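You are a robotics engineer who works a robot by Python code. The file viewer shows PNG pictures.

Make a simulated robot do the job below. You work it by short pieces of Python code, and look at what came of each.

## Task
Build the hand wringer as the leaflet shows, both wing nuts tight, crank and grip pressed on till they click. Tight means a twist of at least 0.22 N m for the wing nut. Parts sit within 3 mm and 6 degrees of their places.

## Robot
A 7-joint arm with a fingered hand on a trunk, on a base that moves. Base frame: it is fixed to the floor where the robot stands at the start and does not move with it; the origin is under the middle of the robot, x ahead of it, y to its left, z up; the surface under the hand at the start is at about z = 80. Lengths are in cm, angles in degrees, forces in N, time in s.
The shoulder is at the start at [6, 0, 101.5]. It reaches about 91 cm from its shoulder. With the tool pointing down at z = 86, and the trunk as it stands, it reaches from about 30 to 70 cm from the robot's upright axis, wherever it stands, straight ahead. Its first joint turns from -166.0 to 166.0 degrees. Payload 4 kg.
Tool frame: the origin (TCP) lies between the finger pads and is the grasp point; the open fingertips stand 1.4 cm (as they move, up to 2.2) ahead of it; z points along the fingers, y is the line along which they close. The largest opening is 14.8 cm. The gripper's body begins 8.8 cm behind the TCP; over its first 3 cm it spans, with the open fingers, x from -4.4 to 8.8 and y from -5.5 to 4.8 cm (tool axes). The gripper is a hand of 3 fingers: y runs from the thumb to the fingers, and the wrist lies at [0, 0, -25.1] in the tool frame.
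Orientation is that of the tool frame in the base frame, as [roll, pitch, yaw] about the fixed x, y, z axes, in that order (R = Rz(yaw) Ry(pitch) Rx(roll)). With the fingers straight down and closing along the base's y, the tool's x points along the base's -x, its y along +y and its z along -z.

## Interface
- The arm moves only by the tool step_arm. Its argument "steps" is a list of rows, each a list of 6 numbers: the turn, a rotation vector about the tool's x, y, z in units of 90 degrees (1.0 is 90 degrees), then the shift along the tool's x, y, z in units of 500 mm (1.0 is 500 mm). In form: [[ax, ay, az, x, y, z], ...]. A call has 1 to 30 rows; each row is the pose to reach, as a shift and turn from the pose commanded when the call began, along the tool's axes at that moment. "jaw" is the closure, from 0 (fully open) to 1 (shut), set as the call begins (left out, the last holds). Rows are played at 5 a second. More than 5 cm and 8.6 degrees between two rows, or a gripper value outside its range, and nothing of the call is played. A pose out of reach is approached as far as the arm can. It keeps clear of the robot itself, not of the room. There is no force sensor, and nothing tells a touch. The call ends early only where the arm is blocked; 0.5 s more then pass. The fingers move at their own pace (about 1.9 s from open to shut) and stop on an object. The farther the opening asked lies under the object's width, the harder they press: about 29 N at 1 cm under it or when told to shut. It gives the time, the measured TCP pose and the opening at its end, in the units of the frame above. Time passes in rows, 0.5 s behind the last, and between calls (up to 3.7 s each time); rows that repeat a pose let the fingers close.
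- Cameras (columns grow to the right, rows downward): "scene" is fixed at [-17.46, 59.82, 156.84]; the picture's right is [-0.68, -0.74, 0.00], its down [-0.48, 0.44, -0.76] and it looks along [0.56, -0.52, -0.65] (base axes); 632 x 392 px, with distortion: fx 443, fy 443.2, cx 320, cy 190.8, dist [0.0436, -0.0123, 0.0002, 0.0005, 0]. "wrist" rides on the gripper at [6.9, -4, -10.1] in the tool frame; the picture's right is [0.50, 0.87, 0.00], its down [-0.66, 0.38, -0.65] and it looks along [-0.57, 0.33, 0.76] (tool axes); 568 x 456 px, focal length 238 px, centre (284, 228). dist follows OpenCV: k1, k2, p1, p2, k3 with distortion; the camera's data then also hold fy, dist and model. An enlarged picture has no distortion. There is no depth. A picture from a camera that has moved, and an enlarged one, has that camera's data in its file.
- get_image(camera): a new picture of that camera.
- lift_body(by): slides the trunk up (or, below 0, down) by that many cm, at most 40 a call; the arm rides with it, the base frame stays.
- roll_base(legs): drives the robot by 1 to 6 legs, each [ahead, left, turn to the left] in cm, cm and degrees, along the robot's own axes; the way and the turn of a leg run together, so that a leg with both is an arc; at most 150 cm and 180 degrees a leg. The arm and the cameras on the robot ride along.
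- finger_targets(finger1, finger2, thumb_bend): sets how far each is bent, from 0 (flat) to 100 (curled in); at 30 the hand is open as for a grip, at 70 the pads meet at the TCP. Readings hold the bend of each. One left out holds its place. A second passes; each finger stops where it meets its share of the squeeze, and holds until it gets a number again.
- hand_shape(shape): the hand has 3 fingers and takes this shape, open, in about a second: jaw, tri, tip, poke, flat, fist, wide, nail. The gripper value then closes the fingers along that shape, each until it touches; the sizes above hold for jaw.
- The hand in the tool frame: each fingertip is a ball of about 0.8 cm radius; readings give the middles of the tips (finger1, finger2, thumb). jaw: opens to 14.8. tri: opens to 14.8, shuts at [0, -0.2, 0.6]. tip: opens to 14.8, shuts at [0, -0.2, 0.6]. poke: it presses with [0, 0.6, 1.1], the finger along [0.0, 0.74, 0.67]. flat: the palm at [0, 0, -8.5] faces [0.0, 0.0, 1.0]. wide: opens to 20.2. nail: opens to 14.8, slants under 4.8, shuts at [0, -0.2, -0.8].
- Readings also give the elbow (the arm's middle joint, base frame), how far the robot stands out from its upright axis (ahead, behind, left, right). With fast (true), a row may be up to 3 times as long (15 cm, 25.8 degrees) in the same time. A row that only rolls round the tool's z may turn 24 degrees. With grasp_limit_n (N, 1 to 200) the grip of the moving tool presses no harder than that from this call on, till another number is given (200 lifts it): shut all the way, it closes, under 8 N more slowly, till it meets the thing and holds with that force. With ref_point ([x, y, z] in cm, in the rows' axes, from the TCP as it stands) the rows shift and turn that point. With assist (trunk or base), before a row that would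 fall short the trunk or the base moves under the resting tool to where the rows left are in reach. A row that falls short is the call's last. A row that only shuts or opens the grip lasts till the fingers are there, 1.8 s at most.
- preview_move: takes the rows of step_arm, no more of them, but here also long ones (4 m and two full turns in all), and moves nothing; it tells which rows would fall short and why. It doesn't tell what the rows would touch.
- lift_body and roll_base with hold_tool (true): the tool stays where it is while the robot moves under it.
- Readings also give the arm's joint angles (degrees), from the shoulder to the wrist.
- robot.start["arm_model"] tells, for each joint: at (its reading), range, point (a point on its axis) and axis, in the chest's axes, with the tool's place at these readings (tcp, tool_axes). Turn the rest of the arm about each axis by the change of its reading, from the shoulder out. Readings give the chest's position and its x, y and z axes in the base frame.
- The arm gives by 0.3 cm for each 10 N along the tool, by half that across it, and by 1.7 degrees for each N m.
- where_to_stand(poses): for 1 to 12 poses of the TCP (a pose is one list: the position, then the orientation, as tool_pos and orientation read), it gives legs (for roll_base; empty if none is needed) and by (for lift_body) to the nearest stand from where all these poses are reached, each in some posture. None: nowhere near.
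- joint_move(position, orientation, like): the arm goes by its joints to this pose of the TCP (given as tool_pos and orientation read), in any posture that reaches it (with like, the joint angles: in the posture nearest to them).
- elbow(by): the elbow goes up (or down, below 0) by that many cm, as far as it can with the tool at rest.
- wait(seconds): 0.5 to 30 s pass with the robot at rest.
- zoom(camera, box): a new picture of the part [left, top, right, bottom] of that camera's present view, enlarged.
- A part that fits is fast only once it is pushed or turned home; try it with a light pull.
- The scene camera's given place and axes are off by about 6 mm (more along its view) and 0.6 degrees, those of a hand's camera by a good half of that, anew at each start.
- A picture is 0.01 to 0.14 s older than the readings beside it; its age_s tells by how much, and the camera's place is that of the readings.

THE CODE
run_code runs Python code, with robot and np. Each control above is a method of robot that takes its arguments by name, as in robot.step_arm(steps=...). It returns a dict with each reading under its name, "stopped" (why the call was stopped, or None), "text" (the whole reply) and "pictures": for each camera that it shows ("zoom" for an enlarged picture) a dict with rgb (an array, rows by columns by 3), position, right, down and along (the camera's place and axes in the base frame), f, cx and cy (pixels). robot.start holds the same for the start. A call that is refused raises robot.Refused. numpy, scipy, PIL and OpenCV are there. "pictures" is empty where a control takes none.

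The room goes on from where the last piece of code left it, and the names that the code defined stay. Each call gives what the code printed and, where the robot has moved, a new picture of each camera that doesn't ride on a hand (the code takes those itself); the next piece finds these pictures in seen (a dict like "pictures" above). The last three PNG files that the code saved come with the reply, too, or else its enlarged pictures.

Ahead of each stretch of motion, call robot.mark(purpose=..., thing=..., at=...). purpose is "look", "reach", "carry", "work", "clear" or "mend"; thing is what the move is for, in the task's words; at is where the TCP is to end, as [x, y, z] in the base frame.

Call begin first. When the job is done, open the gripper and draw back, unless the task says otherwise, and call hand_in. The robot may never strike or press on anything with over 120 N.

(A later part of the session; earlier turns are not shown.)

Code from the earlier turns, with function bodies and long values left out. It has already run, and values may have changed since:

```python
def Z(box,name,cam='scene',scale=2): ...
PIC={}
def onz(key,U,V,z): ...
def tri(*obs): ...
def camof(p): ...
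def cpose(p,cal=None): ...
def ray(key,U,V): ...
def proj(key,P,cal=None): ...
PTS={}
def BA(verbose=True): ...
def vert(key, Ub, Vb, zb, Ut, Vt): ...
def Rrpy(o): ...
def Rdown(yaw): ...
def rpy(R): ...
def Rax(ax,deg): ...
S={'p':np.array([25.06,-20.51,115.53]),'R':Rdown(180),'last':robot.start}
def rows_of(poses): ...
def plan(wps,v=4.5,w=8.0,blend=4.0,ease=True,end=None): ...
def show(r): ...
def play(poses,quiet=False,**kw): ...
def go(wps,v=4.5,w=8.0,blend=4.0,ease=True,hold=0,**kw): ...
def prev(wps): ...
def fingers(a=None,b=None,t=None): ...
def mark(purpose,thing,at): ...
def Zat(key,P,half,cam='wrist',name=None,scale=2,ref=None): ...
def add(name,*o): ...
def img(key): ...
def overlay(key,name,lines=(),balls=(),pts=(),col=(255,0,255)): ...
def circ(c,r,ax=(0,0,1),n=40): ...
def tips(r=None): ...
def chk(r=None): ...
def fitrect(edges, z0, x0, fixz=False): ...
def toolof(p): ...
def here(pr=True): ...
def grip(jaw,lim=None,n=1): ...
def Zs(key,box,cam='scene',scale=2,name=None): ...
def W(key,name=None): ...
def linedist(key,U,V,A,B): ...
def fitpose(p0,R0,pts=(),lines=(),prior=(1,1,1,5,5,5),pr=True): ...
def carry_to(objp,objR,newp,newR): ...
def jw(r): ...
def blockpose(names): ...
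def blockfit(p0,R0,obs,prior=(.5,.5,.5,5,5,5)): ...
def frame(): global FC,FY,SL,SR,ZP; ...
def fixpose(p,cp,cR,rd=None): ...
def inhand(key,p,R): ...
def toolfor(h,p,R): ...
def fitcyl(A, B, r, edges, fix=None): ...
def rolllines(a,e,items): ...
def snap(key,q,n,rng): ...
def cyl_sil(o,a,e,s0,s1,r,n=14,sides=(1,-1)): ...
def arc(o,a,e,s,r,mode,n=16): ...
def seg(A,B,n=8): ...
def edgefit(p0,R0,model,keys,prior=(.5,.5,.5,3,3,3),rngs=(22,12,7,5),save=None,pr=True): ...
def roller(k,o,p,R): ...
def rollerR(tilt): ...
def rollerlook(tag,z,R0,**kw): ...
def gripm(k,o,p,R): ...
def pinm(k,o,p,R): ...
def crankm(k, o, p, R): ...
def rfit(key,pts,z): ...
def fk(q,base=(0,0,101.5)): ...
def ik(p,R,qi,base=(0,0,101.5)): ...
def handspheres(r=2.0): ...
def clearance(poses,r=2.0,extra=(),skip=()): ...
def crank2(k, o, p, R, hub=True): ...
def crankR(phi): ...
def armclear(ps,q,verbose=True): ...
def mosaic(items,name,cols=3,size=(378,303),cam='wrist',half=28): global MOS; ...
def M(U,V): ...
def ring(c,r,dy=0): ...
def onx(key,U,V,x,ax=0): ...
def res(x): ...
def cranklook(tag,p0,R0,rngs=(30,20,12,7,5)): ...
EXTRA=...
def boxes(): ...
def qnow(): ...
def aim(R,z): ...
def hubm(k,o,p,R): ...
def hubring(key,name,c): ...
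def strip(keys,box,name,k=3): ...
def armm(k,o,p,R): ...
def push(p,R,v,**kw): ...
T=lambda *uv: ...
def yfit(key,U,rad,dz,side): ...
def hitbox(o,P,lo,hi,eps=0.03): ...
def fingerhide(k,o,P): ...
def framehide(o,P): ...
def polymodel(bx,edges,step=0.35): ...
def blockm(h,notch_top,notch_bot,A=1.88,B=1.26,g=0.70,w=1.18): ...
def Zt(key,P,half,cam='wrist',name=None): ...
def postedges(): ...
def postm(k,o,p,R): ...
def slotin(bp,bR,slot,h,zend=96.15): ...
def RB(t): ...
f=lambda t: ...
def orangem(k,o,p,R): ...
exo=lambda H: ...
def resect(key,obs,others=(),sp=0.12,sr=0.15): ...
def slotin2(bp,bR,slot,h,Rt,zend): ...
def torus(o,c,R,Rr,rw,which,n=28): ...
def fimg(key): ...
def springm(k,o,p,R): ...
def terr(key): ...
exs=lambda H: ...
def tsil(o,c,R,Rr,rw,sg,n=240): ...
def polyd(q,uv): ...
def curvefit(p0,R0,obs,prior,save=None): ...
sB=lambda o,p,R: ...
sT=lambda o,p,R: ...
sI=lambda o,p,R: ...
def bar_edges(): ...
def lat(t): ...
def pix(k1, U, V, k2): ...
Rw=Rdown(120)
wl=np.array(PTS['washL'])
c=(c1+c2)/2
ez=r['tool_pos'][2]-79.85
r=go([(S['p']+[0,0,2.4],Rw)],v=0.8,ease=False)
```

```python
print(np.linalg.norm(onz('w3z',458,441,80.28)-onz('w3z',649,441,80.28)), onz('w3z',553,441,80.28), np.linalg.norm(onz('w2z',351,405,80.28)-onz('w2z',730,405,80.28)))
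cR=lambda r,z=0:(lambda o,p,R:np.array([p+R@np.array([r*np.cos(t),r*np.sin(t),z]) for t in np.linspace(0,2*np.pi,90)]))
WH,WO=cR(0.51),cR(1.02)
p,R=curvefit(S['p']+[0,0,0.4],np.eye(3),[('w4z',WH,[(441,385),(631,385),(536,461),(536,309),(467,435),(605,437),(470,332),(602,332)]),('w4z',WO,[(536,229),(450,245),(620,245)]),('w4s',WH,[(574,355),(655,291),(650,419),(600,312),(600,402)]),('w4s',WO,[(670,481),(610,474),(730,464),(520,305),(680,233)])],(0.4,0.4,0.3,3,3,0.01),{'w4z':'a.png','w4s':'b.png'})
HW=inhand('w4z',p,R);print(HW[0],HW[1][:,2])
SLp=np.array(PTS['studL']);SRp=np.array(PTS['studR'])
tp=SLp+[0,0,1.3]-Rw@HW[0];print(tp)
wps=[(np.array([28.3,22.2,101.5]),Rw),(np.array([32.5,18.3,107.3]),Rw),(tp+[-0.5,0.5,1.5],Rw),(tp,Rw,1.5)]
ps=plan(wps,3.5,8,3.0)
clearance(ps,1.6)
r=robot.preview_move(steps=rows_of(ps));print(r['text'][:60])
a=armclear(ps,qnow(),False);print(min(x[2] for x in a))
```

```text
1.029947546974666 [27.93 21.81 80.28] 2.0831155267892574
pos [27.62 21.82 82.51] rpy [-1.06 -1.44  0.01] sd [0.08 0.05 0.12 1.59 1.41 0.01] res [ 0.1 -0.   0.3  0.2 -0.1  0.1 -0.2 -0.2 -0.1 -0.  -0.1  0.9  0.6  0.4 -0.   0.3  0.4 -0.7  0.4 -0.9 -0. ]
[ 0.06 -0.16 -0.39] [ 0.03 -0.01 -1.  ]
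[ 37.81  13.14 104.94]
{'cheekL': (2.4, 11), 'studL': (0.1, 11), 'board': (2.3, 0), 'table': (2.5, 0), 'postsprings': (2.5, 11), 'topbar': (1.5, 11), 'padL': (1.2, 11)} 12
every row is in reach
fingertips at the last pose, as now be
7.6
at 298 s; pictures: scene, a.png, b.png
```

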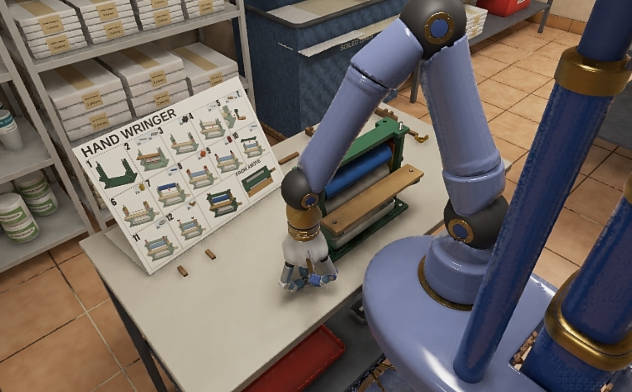

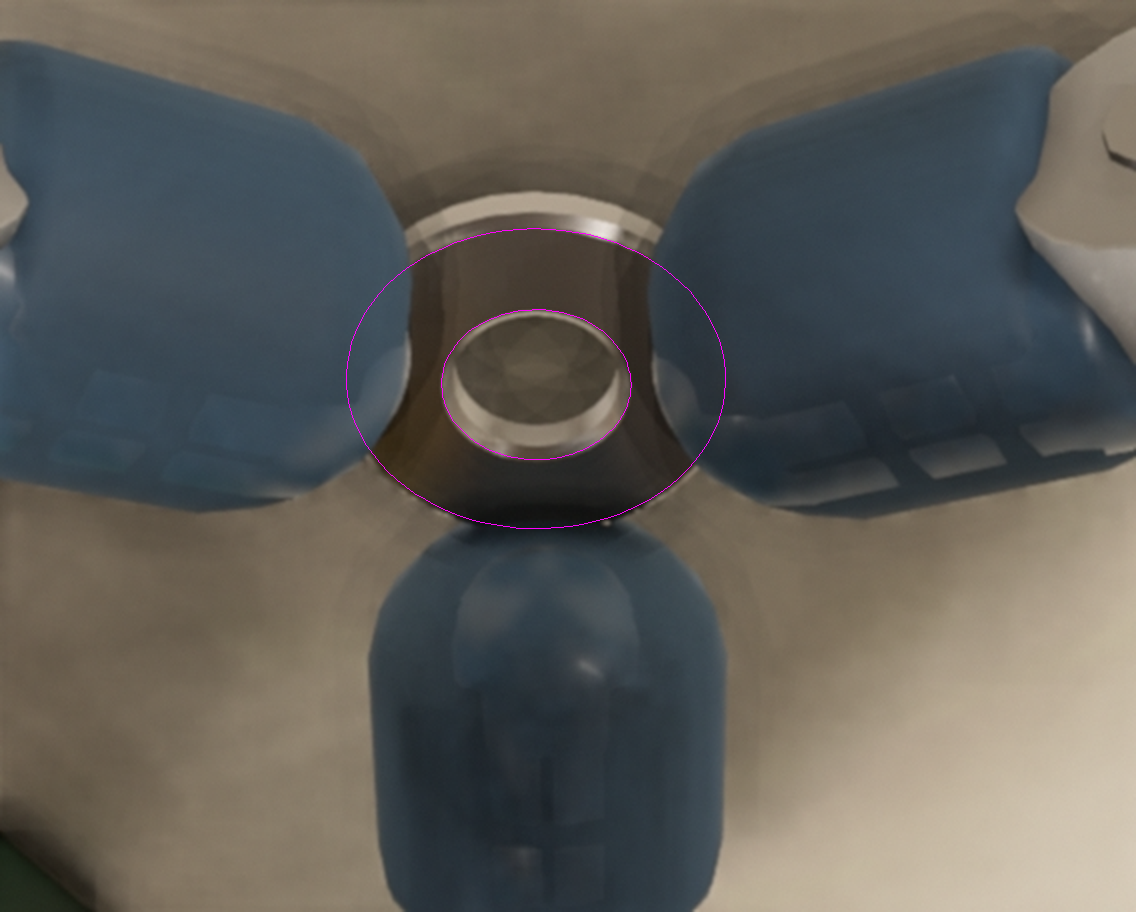

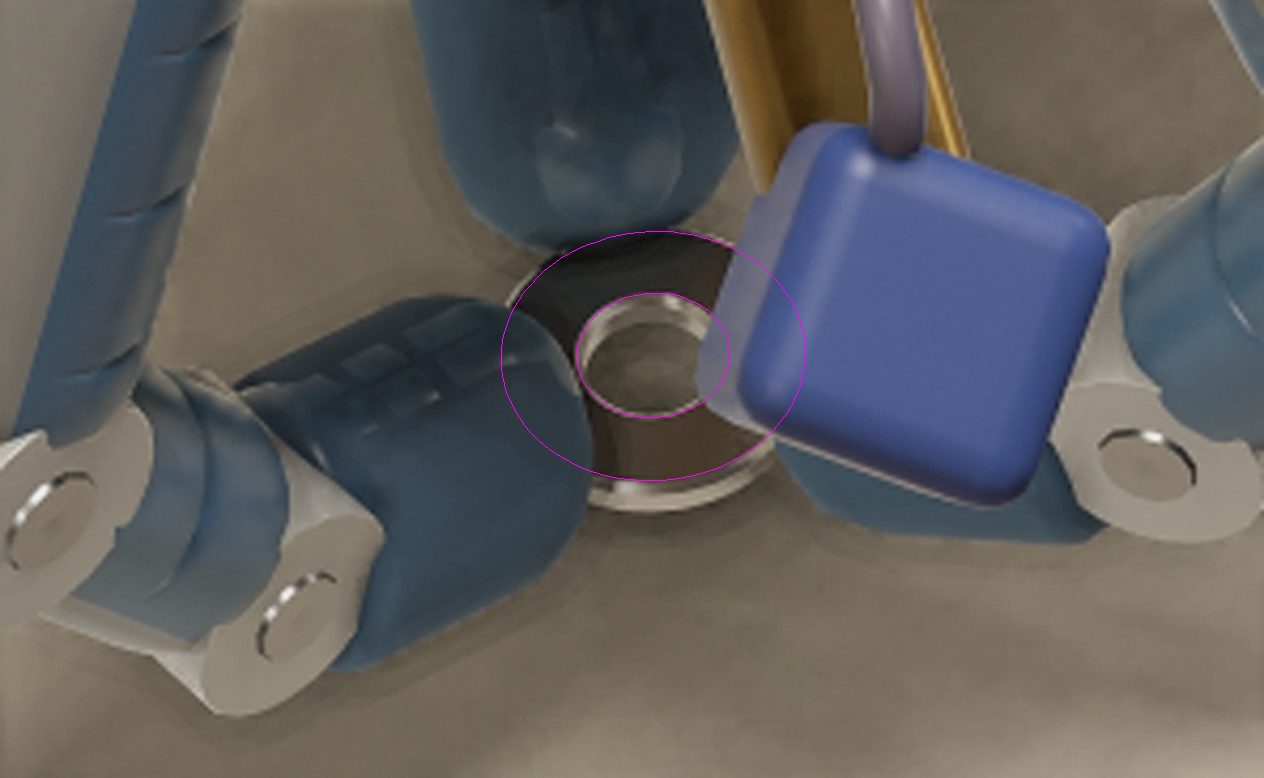

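```python
tp=SLp+[0,0,0.7]-Rw@HW[0]
wps=[(np.array([28.3,22.2,101.5]),Rw),(np.array([32.5,18.3,107.0]),Rw),(tp+[-0.3,0.3,1.6],Rw),(tp,Rw,1.2)]
r=go(wps,3.5,8,3.0);print(lat(r['fingertips']))
Zt('w5z',SLp+[0,0,-0.3],70,'wrist','a.png')
Zt('w5s',SLp+[0,0,-0.3],20,'scene','b.png')
print(terr('w5z'))
```

```text
t 300.3 pos [ 37.93  13.1  104.33] ori [-180.0, -0.1, 120.0] | err [ 0.12 -0.04 -0.01] [0.09 0.05 0.  ] | open 1.63 bend [72.0, 72.0, 58.0] | q [23.2, -2.9, 43.9, 108.6, 2.2, 73.4, -9.9] trunk [-45.0, 14.0] stopped None
[(1.46, -0.01, -0.89), (1.44, 0.04, -0.86), (1.75, 0.06, -0.85)]
[ 0.07 -0.06 -0.01]
at 300 s; pictures: scene, a.png, b.png
```

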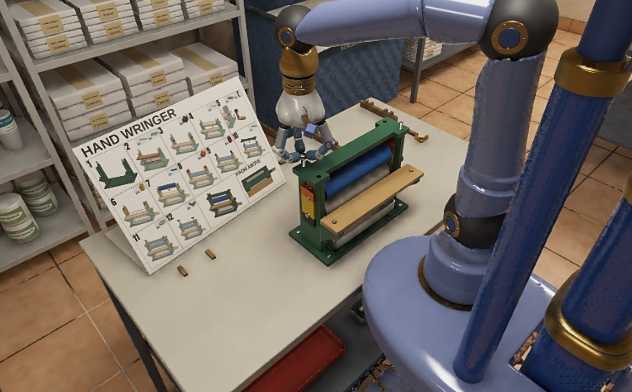

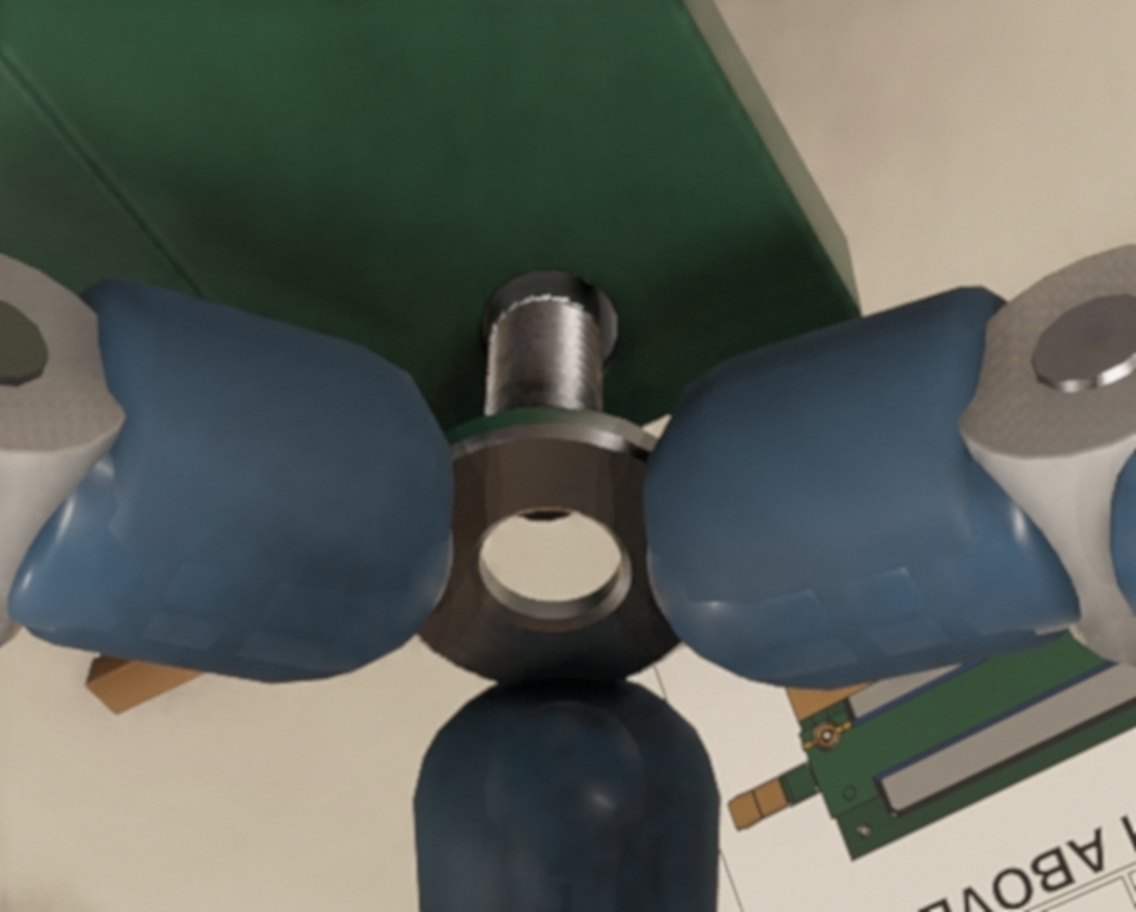

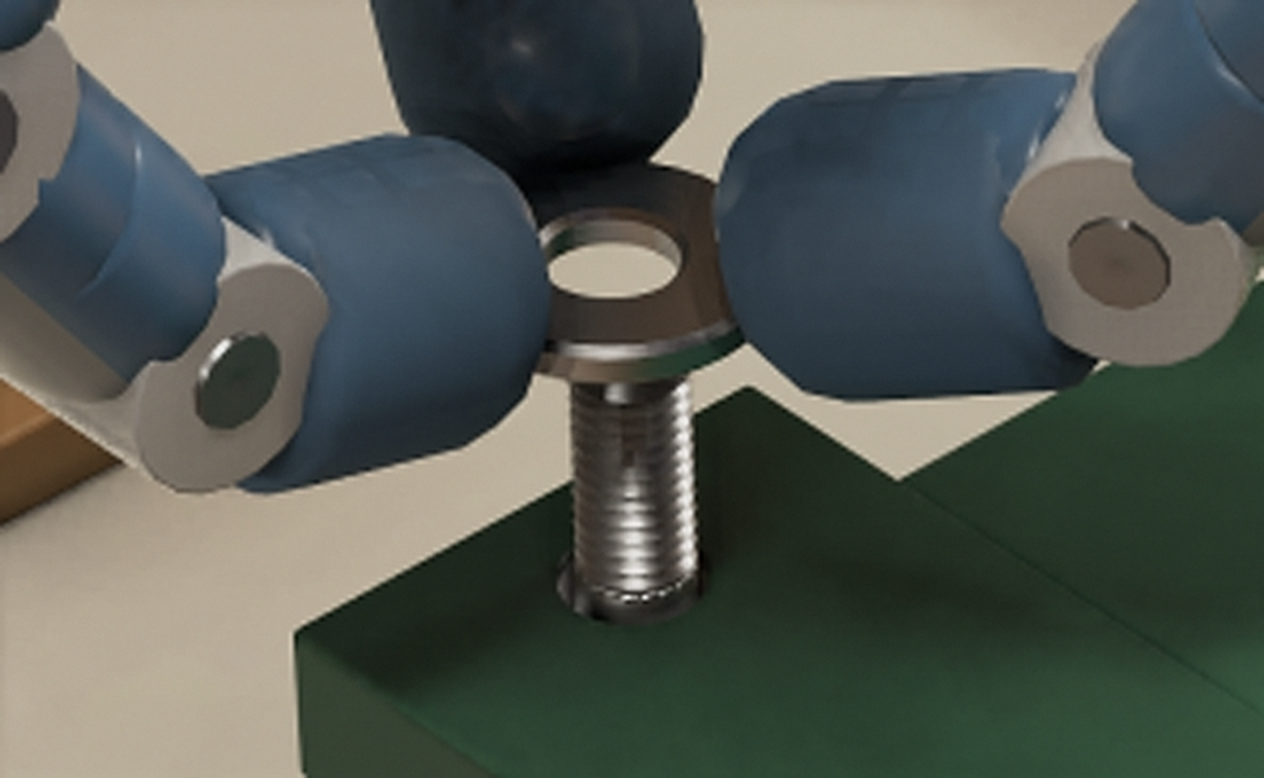

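```python
def studlines(P): 
    return [circ(P,0.29),circ(P-[0,0,0.2],0.41),circ([P[0],P[1],102.3],0.41),circ([P[0],P[1],102.22],0.5)]
# stud: far rim of its flat top seen through the hole, near rim of the thread's end ring
o,_=cpose(PIC['w5z']);e=(SLp-o)*[1,1,0];e/=np.linalg.norm(e)
print(proj('w5z',SLp+0.29*e),(547,520))
os_,_=cpose(PIC['w5s']);es=(SLp-os_)*[1,1,0];es/=np.linalg.norm(es)
o_,d_=ray('w5s',636,599);Q=SLp-0.41*es;t=((Q-o_)[:2]@d_[:2])/(d_[:2]@d_[:2]);ZR=(o_+t*d_)[2];print('ring z',ZR,o_+t*d_-Q)
print(proj('w5z',np.array([*(SLp-0.41*e)[:2],ZR])),(546,298))
resect('w5z',[(SLp+0.29*e,547,520),(np.array([*(SLp-0.41*e)[:2],ZR]),546,298)])
tpp,tRR=PIC['w5z']['tool']
p,R=curvefit(tpp+tRR@HW[0],np.eye(3),[('w5z',WH,[(474,566),(631,566),(552,632),(552,503)]),('w5z',WO,[(552,438),(480,451),(620,450)]),('w5s',WH,[(688,250),(610,207),(610,300),(550,226),(665,285)]),('w5s',WO,[(610,346),(560,342),(700,328),(680,170)])],(0.3,0.3,0.1,3,3,0.01),{'w5z':'a.png','w5s':'b.png'})
print('off',p-SLp, 'pred',tpp+tRR@HW[0]-SLp)
overlay('w5z','c.png',lines=studlines(SLp))
```

```text
[558.25 527.75] (547, 520)
ring z 102.33649730769724 [ 0.01  0.01 -1.7 ]
[560.66 300.7 ] (546, 298)
dp [ 0.05  0.06  0.04  0.03 -0.02  0.01] [-0.4  0.5  0.6 -0.5]
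pos [ 37.8   13.09 104.71] rpy [0.35 0.15 0.  ] sd [0.03 0.03 0.03 1.3  1.28 0.01] res [-0.  -1.1  0.5  0.7  0.1  0.2 -0.1 -0.9  0.   0.2 -0.1 -0.4 -0.1 -0.  -0.3 -0.2]
off [ 0.15 -0.02  0.67] pred [ 0.07 -0.06  0.69]
at 300 s; pictures: a.png, b.png, c.png
```

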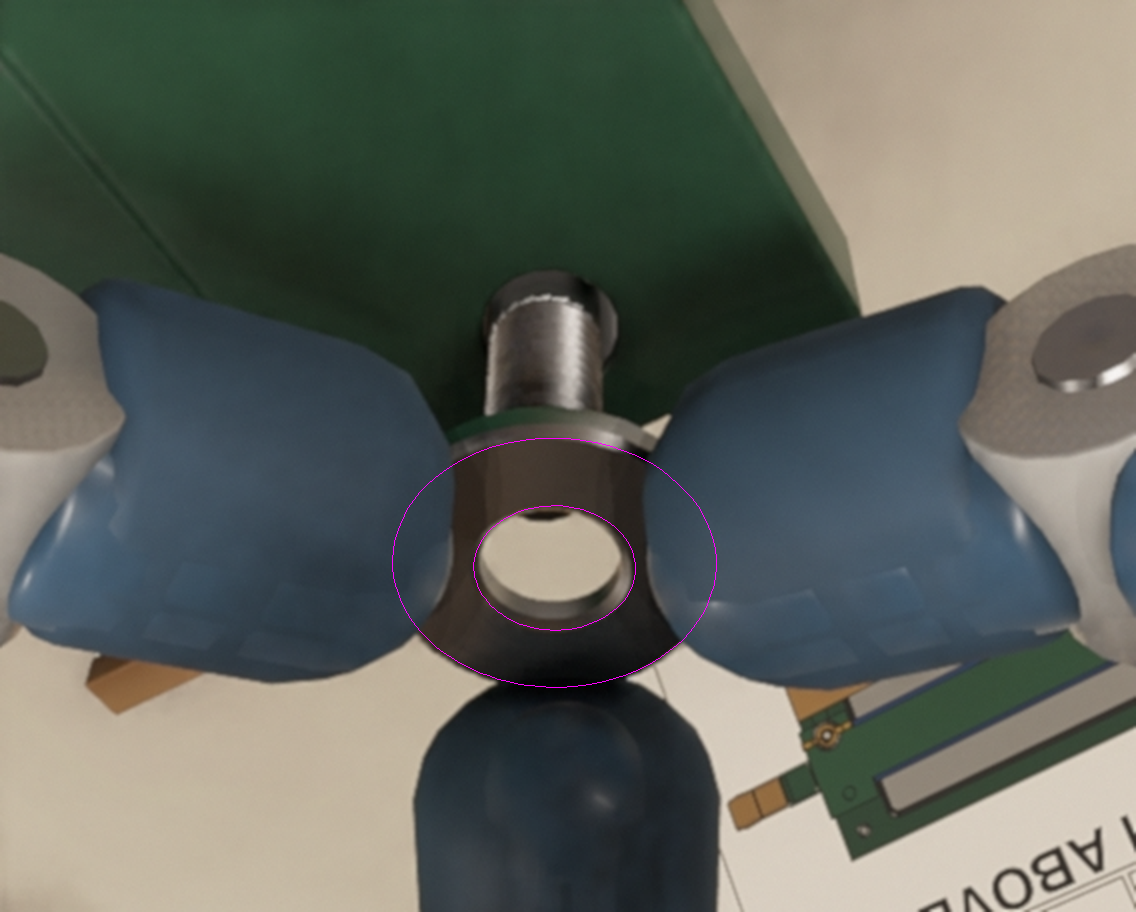

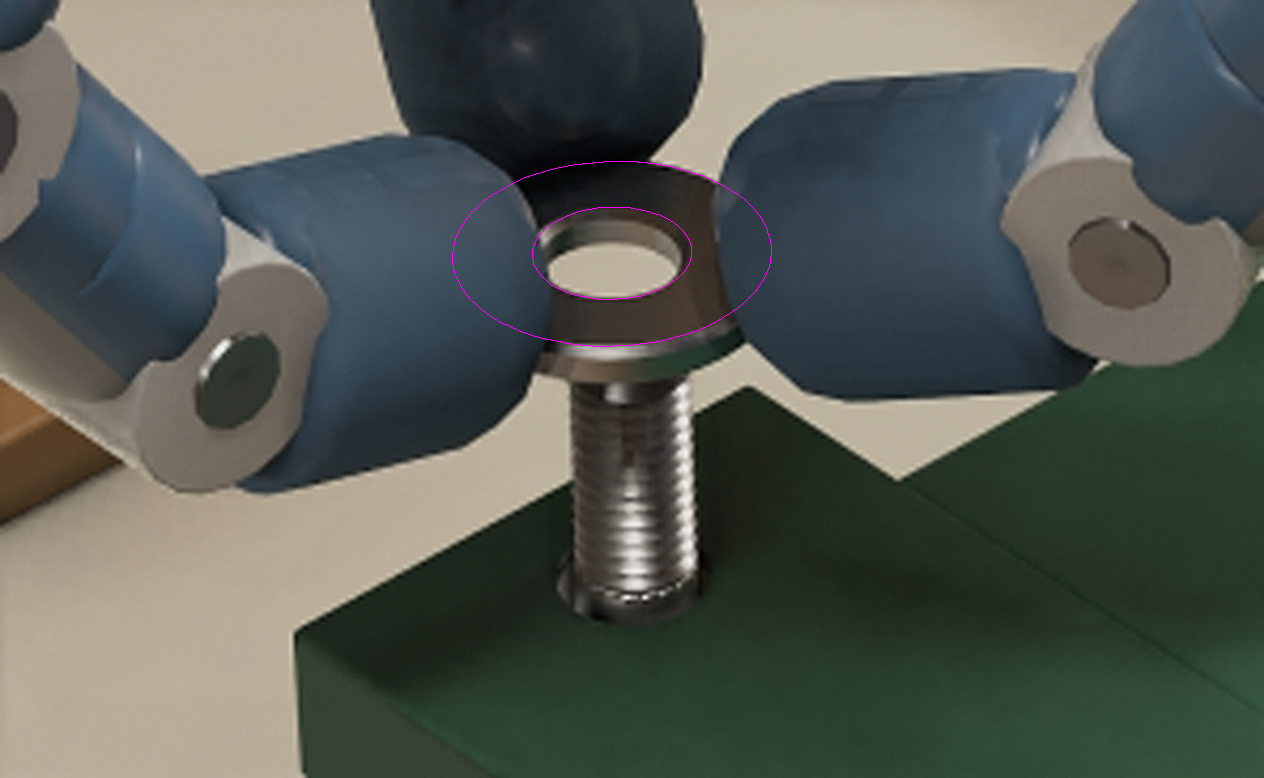

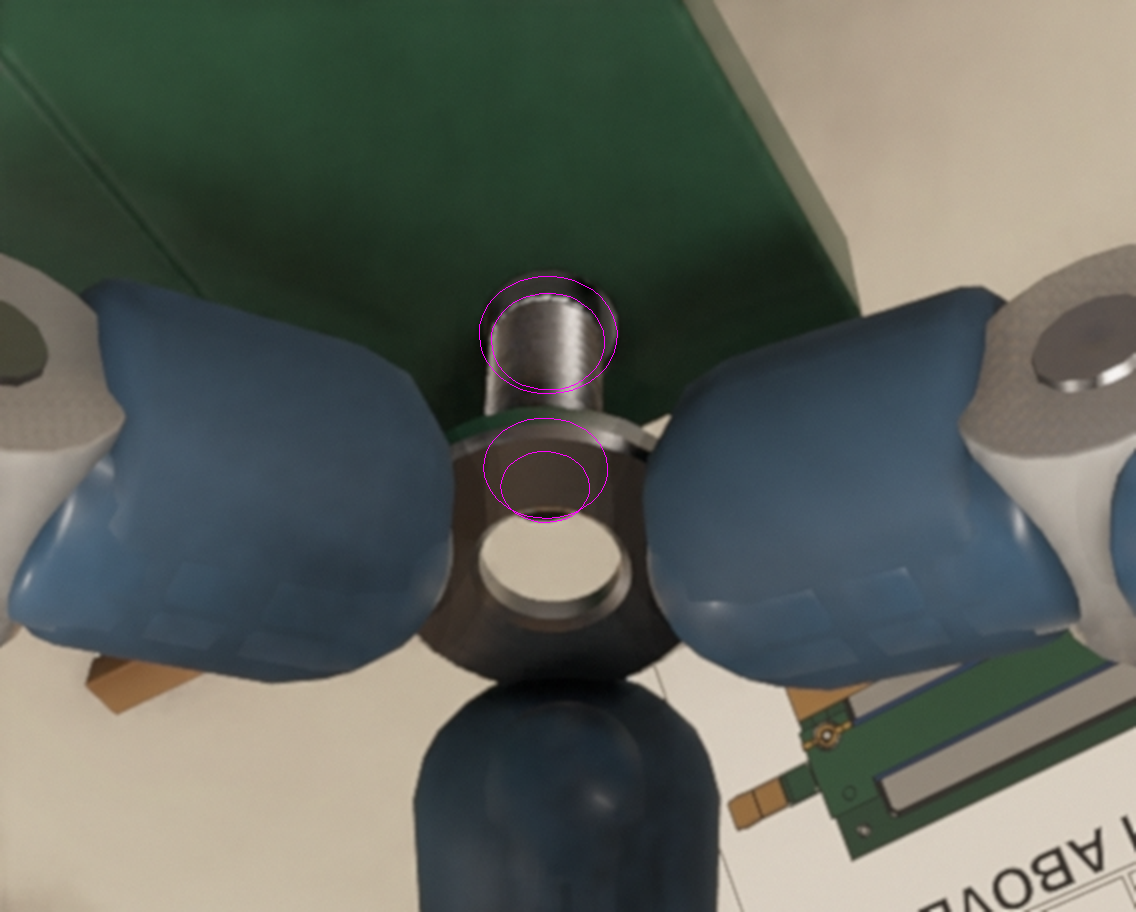

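```python
p1=S['p']+[-0.13,0.01,-0.2]
r=go([(p1,Rw),(p1+[0,0,-0.9],Rw)],v=0.25,blend=0.05,ease=False);print(lat(r['fingertips']))
Zt('w6z',SLp+[0,0,-0.5],70,'wrist','a.png')
Zt('w6s',SLp+[0,0,-0.3],20,'scene','b.png')
```

```text
t 301.6 pos [ 37.68  13.09 103.33] ori [-180.0, 0.0, 120.0] | err [-0.   -0.06  0.09] [-0.  0.  0.] | open 1.63 bend [72.0, 72.0, 58.0] | q [23.0, -2.8, 43.9, 110.6, 2.1, 71.4, -9.8] trunk [-45.0, 14.0] stopped None
[(1.46, -0.01, -0.89), (1.44, 0.04, -0.86), (1.75, 0.06, -0.85)]
at 302 s; pictures: scene, a.png, b.png
```

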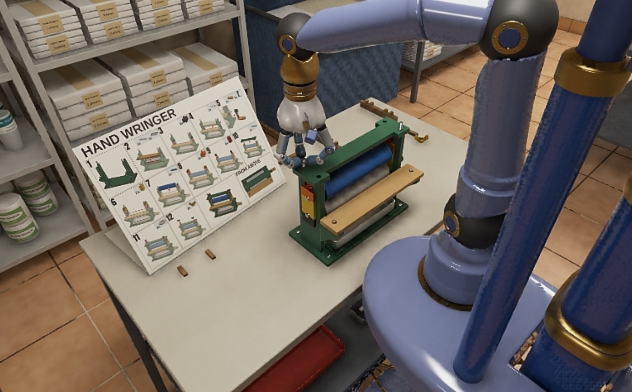

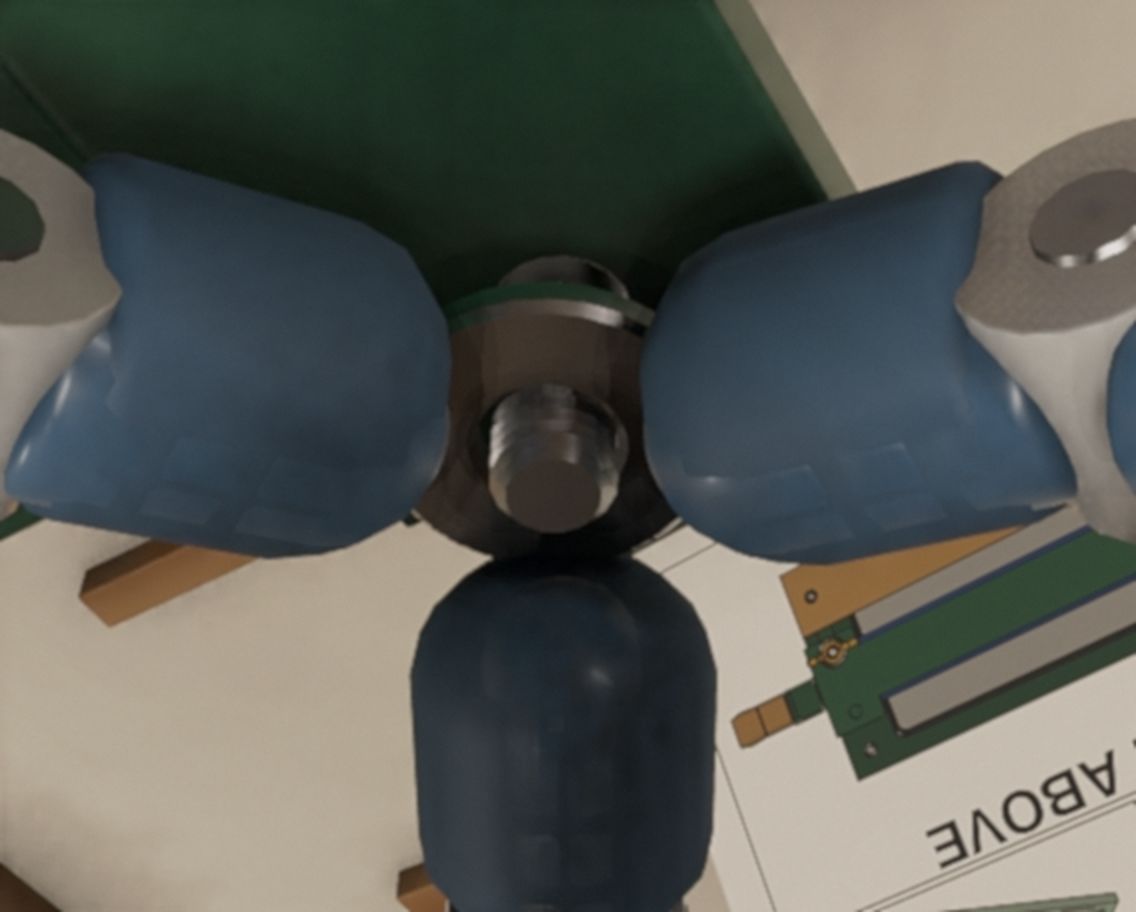

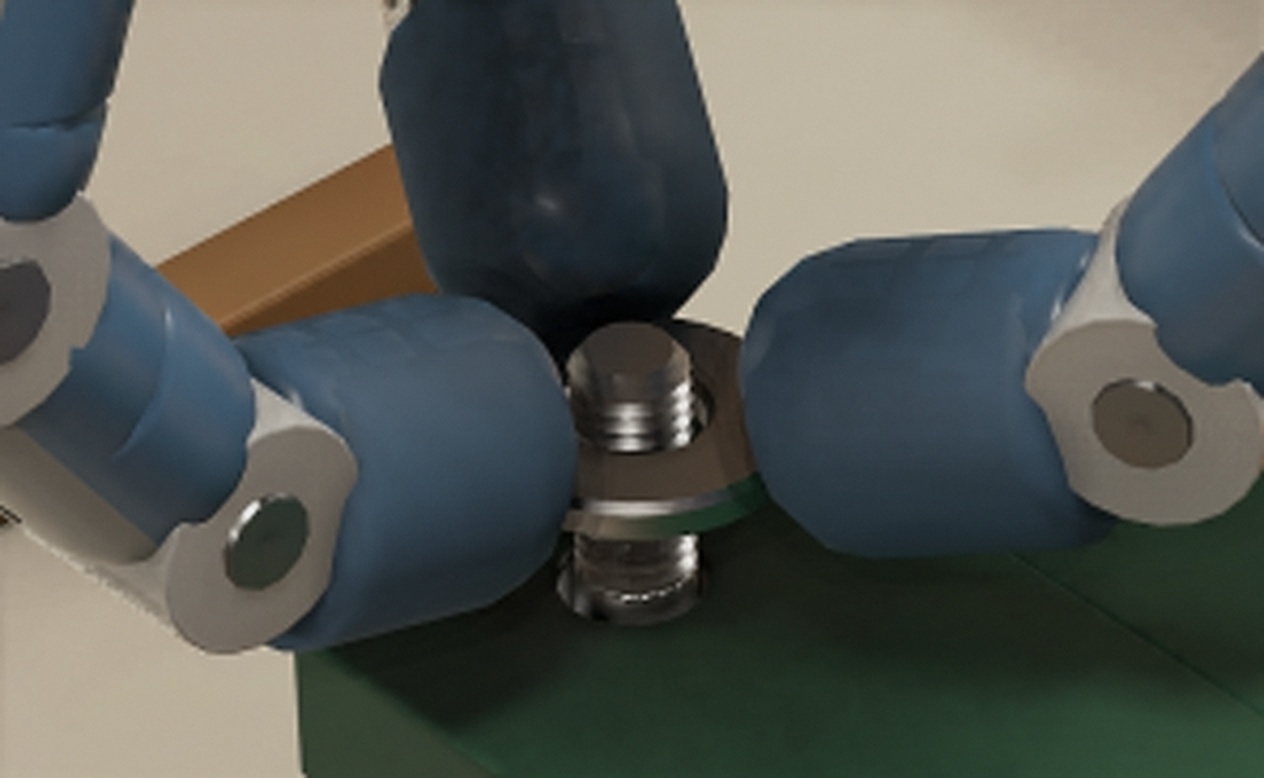

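```python
r=go([(S['p']+[0,0,-1.0],Rw)],v=0.5,ease=False)
mark('clear','washer',S['p']+[0,0,3.5])
r=grip(1-3.1/14.8);print(lat(r['fingertips']))
Zt('w7z',SLp+[0,0,-1.5],70,'wrist','a.png')
Zt('w7s',SLp+[0,0,-0.8],20,'scene','b.png')
wr=np.array([45.53,-17.58,80.28]);Rw2=Rdown(60)
wps=[(S['p']+[0,0,3.6],Rw,2.5),(np.array([45,3,105.5]),Rdown(95)),(np.array([47.5,-15,96]),Rdown(65)),(np.array([wr[0],wr[1],86.5]),Rw2),(np.array([wr[0],wr[1],83.0]),Rw2,2.5)]
ps=plan(wps,4.5,8,3.0)
EXTRA['base']=([29,-15.5,80],[41.6,16.7,81.2])
clearance(ps[2:]+[(np.array([wr[0],wr[1],81.3]),Rw2)],2.6)
r=robot.preview_move(steps=rows_of(ps));print(r['text'][:60])
a=armclear(ps+[(np.array([wr[0],wr[1],79.8]),Rw2)],qnow(),False);print([round(float(x[2]),1) for x in a])
```

```text
t 302.3 pos [ 37.79  13.11 102.45] ori [-180.0, 0.0, 120.0] | err [ 0.11 -0.04  0.21] [-0.  0.  0.] | open 1.58 bend [72.0, 72.0, 58.0] | q [22.8, -2.4, 44.0, 112.0, 1.8, 69.7, -9.4] trunk [-45.0, 14.0] stopped None
t 303.6 pos [ 37.76  13.09 102.47] ori [-180.0, 0.0, 120.0] | err [ 0.08 -0.06  0.23] [-0.  0.  0.] | open 3.04 bend [67.0, 67.0, 54.0] | q [22.8, -2.4, 44.0, 112.0, 1.8, 69.7, -9.4] trunk [-45.0, 14.0] stopped None
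tips [[2.01, 1.21, -0.83], [-1.99, 1.18, -0.78], [0.0, -2.44, -0.78]]
[(2.35, 0.04, -0.83), (2.31, -0.03, -0.78), (2.44, 0.0, -0.78)]
{'cheekL': (3.7, 0), 'studL': (2.2, 0), 'cheekR': (3.1, 9), 'table': (-0.2, 12), 'postsprings': (3.5, 0), 'topbar': (2.1, 0), 'padL': (2.7, 0), 'padR': (3.0, 9), 'base': (0.6, 12)} 13
every row is in reach
fingertips at the last pose, as now be
[16.2, 16.2, 16.2, 16.2, 16.2, 16.2, 16.2, 16.2, 16.2, 15.4, 12.3, 9.0, 7.2, 6.4, 4.4]
at 304 s; pictures: scene, a.png, b.png
```

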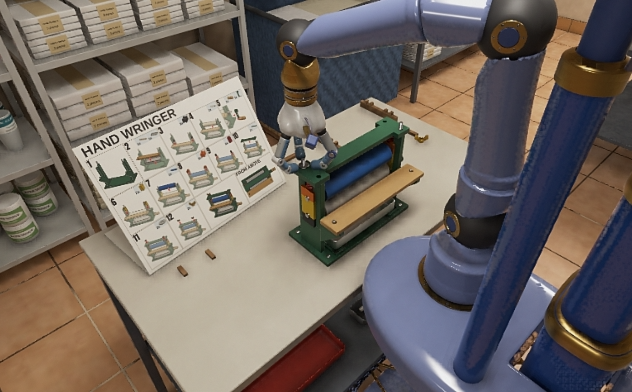

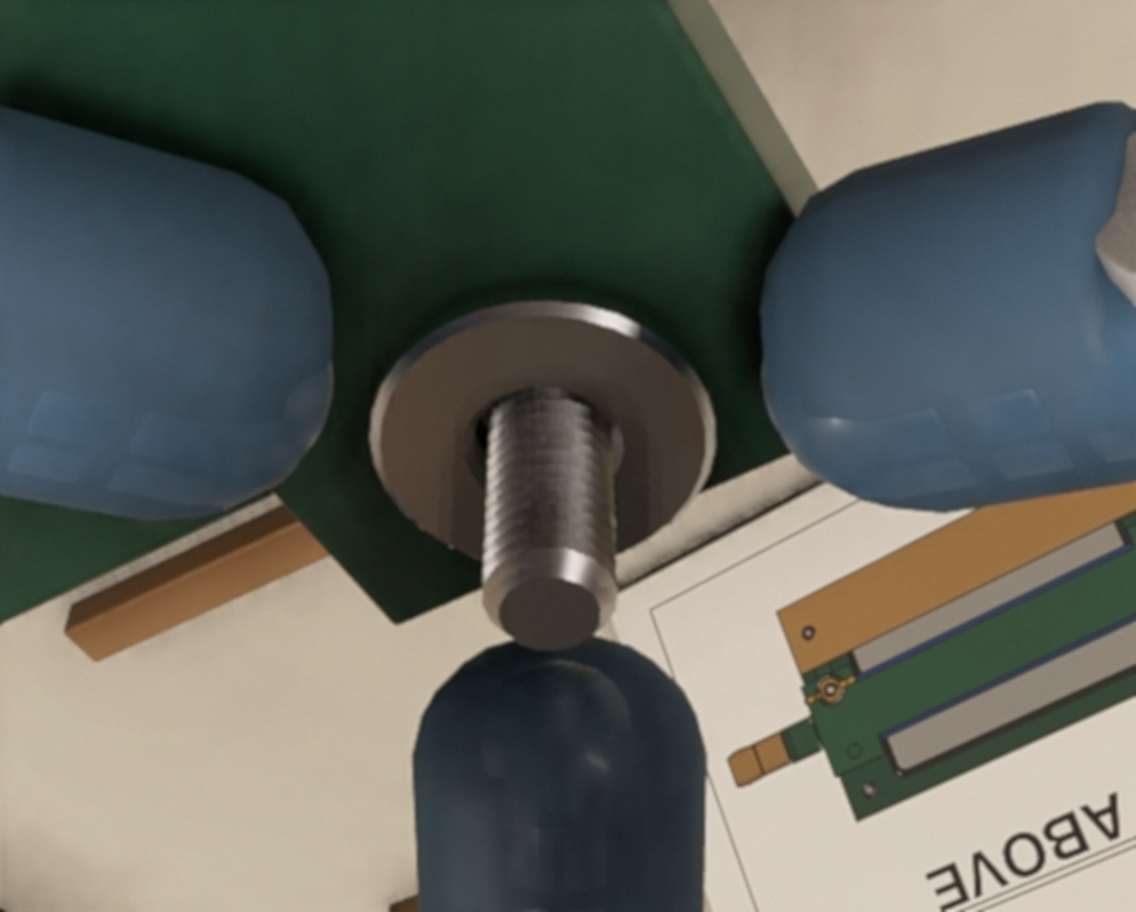

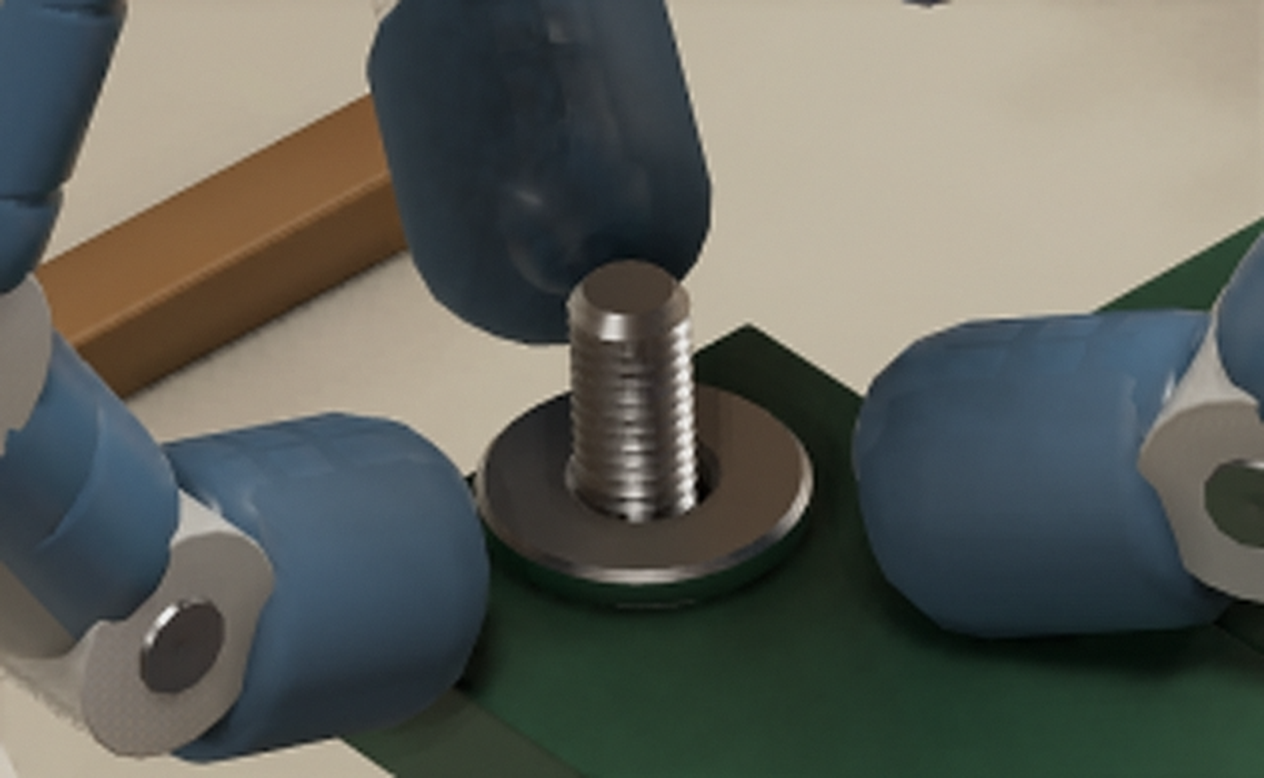

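```python
mark('reach','washer',[wr[0],wr[1],79.8])
r=play(ps);print(lat(r['fingertips']))
W('w8','a.png')
Zt('w8z',wr+[0,0,1],70,'wrist','b.png')
print(terr('w8z'))
```

```text
t 306.8 pos [ 45.69 -17.62  82.8 ] ori [179.8, 0.0, 60.0] | err [ 0.16 -0.04 -0.2 ] [-0.1  -0.17  0.  ] | open 3.04 bend [67.0, 67.0, 55.0] | q [40.5, 29.4, 20.4, 110.0, -14.5, 42.9, 18.2] trunk [-45.0, 14.0] stopped None
[(2.33, -0.04, -0.76), (2.31, -0.03, -0.78), (2.44, 0.0, -0.78)]
[ 0.11 -0.03 -0.14]
at 307 s; pictures: scene, a.png, b.png
```

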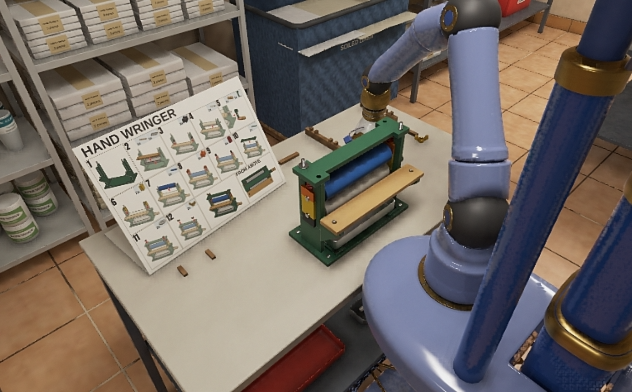

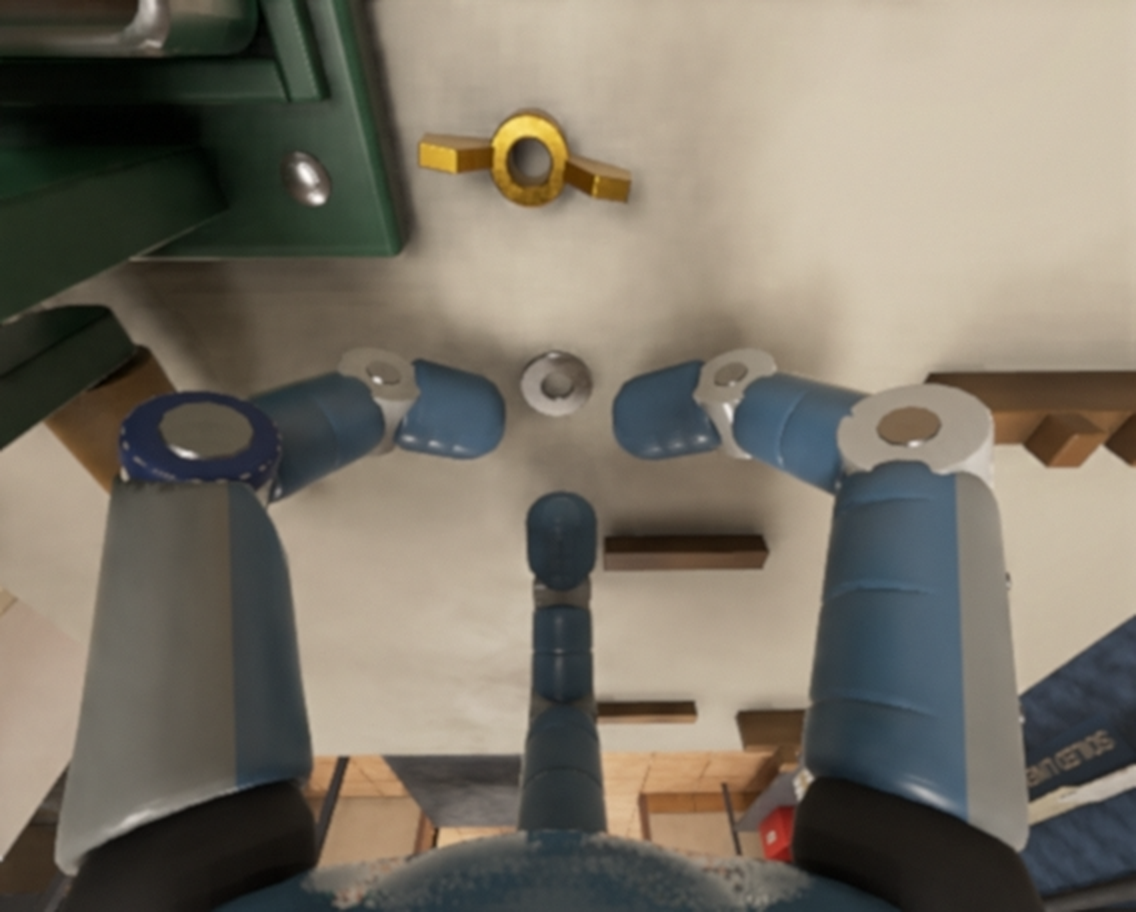

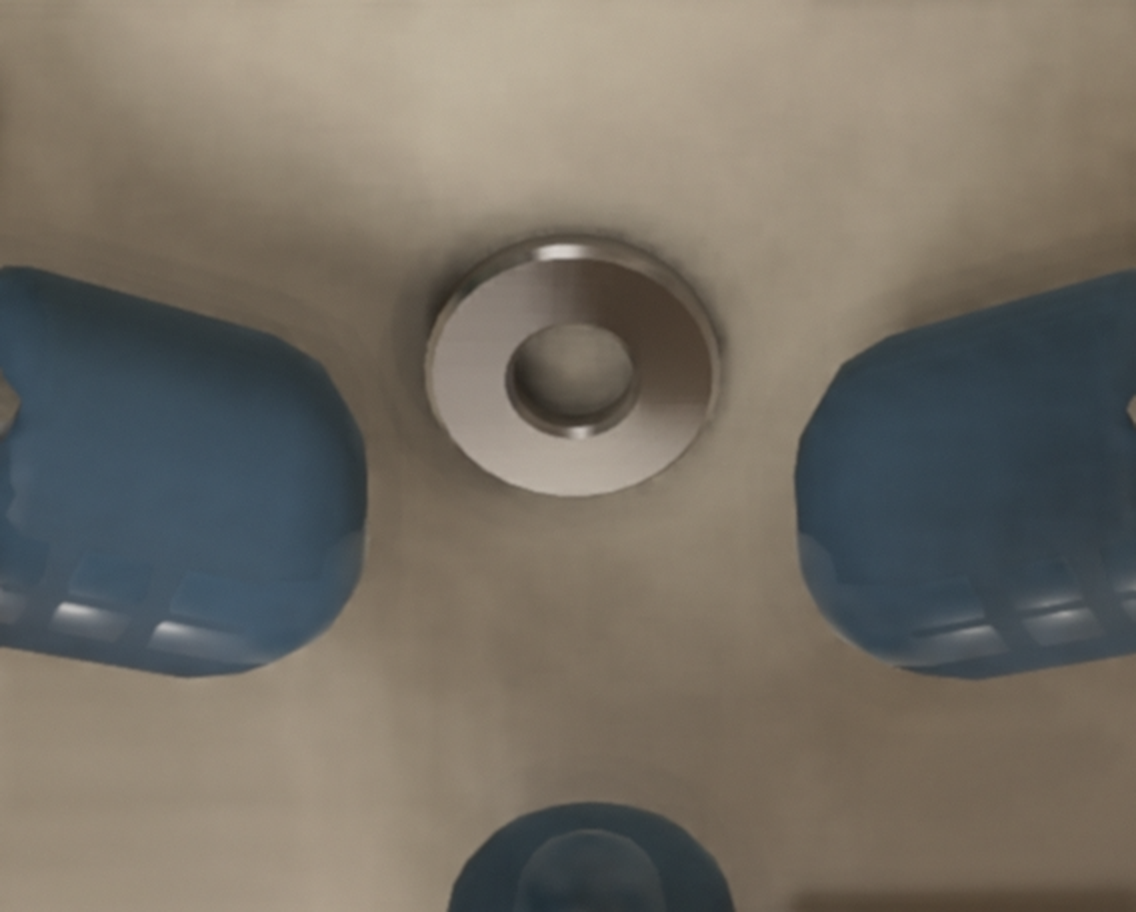

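```python
n1=onz('w8',529,160,81.25);print(n1)
Zt('n1a',n1,70,'wrist','c.png')
c=onz('w8z',573,379,80.28);print(c)
r=go([(np.array([c[0]-0.05,c[1]+0.02,80.6]),Rw2),(np.array([c[0]-0.05,c[1]+0.02,79.76]),Rw2,0.4)],v=1.5,blend=0.3);print(lat(r['fingertips']))
if r['tool_pos'][2]-79.76>0.04 or np.mean([t[2] for t in r['fingertips']])<-0.84:
    r=grip(1.0,5);print(lat(r['fingertips']))
Zt('w9z',wr+[0,0,0.2],60,'wrist','a.png')
```

```text
[ 45.04 -11.54  81.25]
[ 45.49 -17.61  80.28]
t 308.3 pos [ 45.34 -17.52  79.74] ori [179.8, 0.0, 60.1] | err [-0.1   0.07 -0.02] [-0.1  -0.17  0.1 ] | open 3.08 bend [67.0, 67.0, 55.0] | q [39.3, 32.5, 18.7, 111.4, -16.0, 38.5, 19.3] trunk [-45.0, 14.0] stopped None
[(2.24, -0.06, -0.99), (2.25, 0.08, -0.97), (2.32, -0.06, -0.7)]
t 309.0 pos [ 45.36 -17.53  79.72] ori [179.7, 0.0, 60.1] | err [-0.08  0.06 -0.04] [-0.15 -0.26  0.1 ] | open 2.04 bend [71.0, 71.0, 58.0] | q [39.3, 32.4, 18.7, 111.5, -16.1, 38.4, 19.3] trunk [-45.0, 14.0] stopped None
tips [[1.4, 0.85, -0.87], [-1.44, 0.87, -0.91], [-0.11, -1.71, -0.91]]
[(1.64, 0.04, -0.87), (1.68, -0.03, -0.91), (1.71, -0.11, -0.91)]
at 309 s; pictures: scene, c.png, a.png
```

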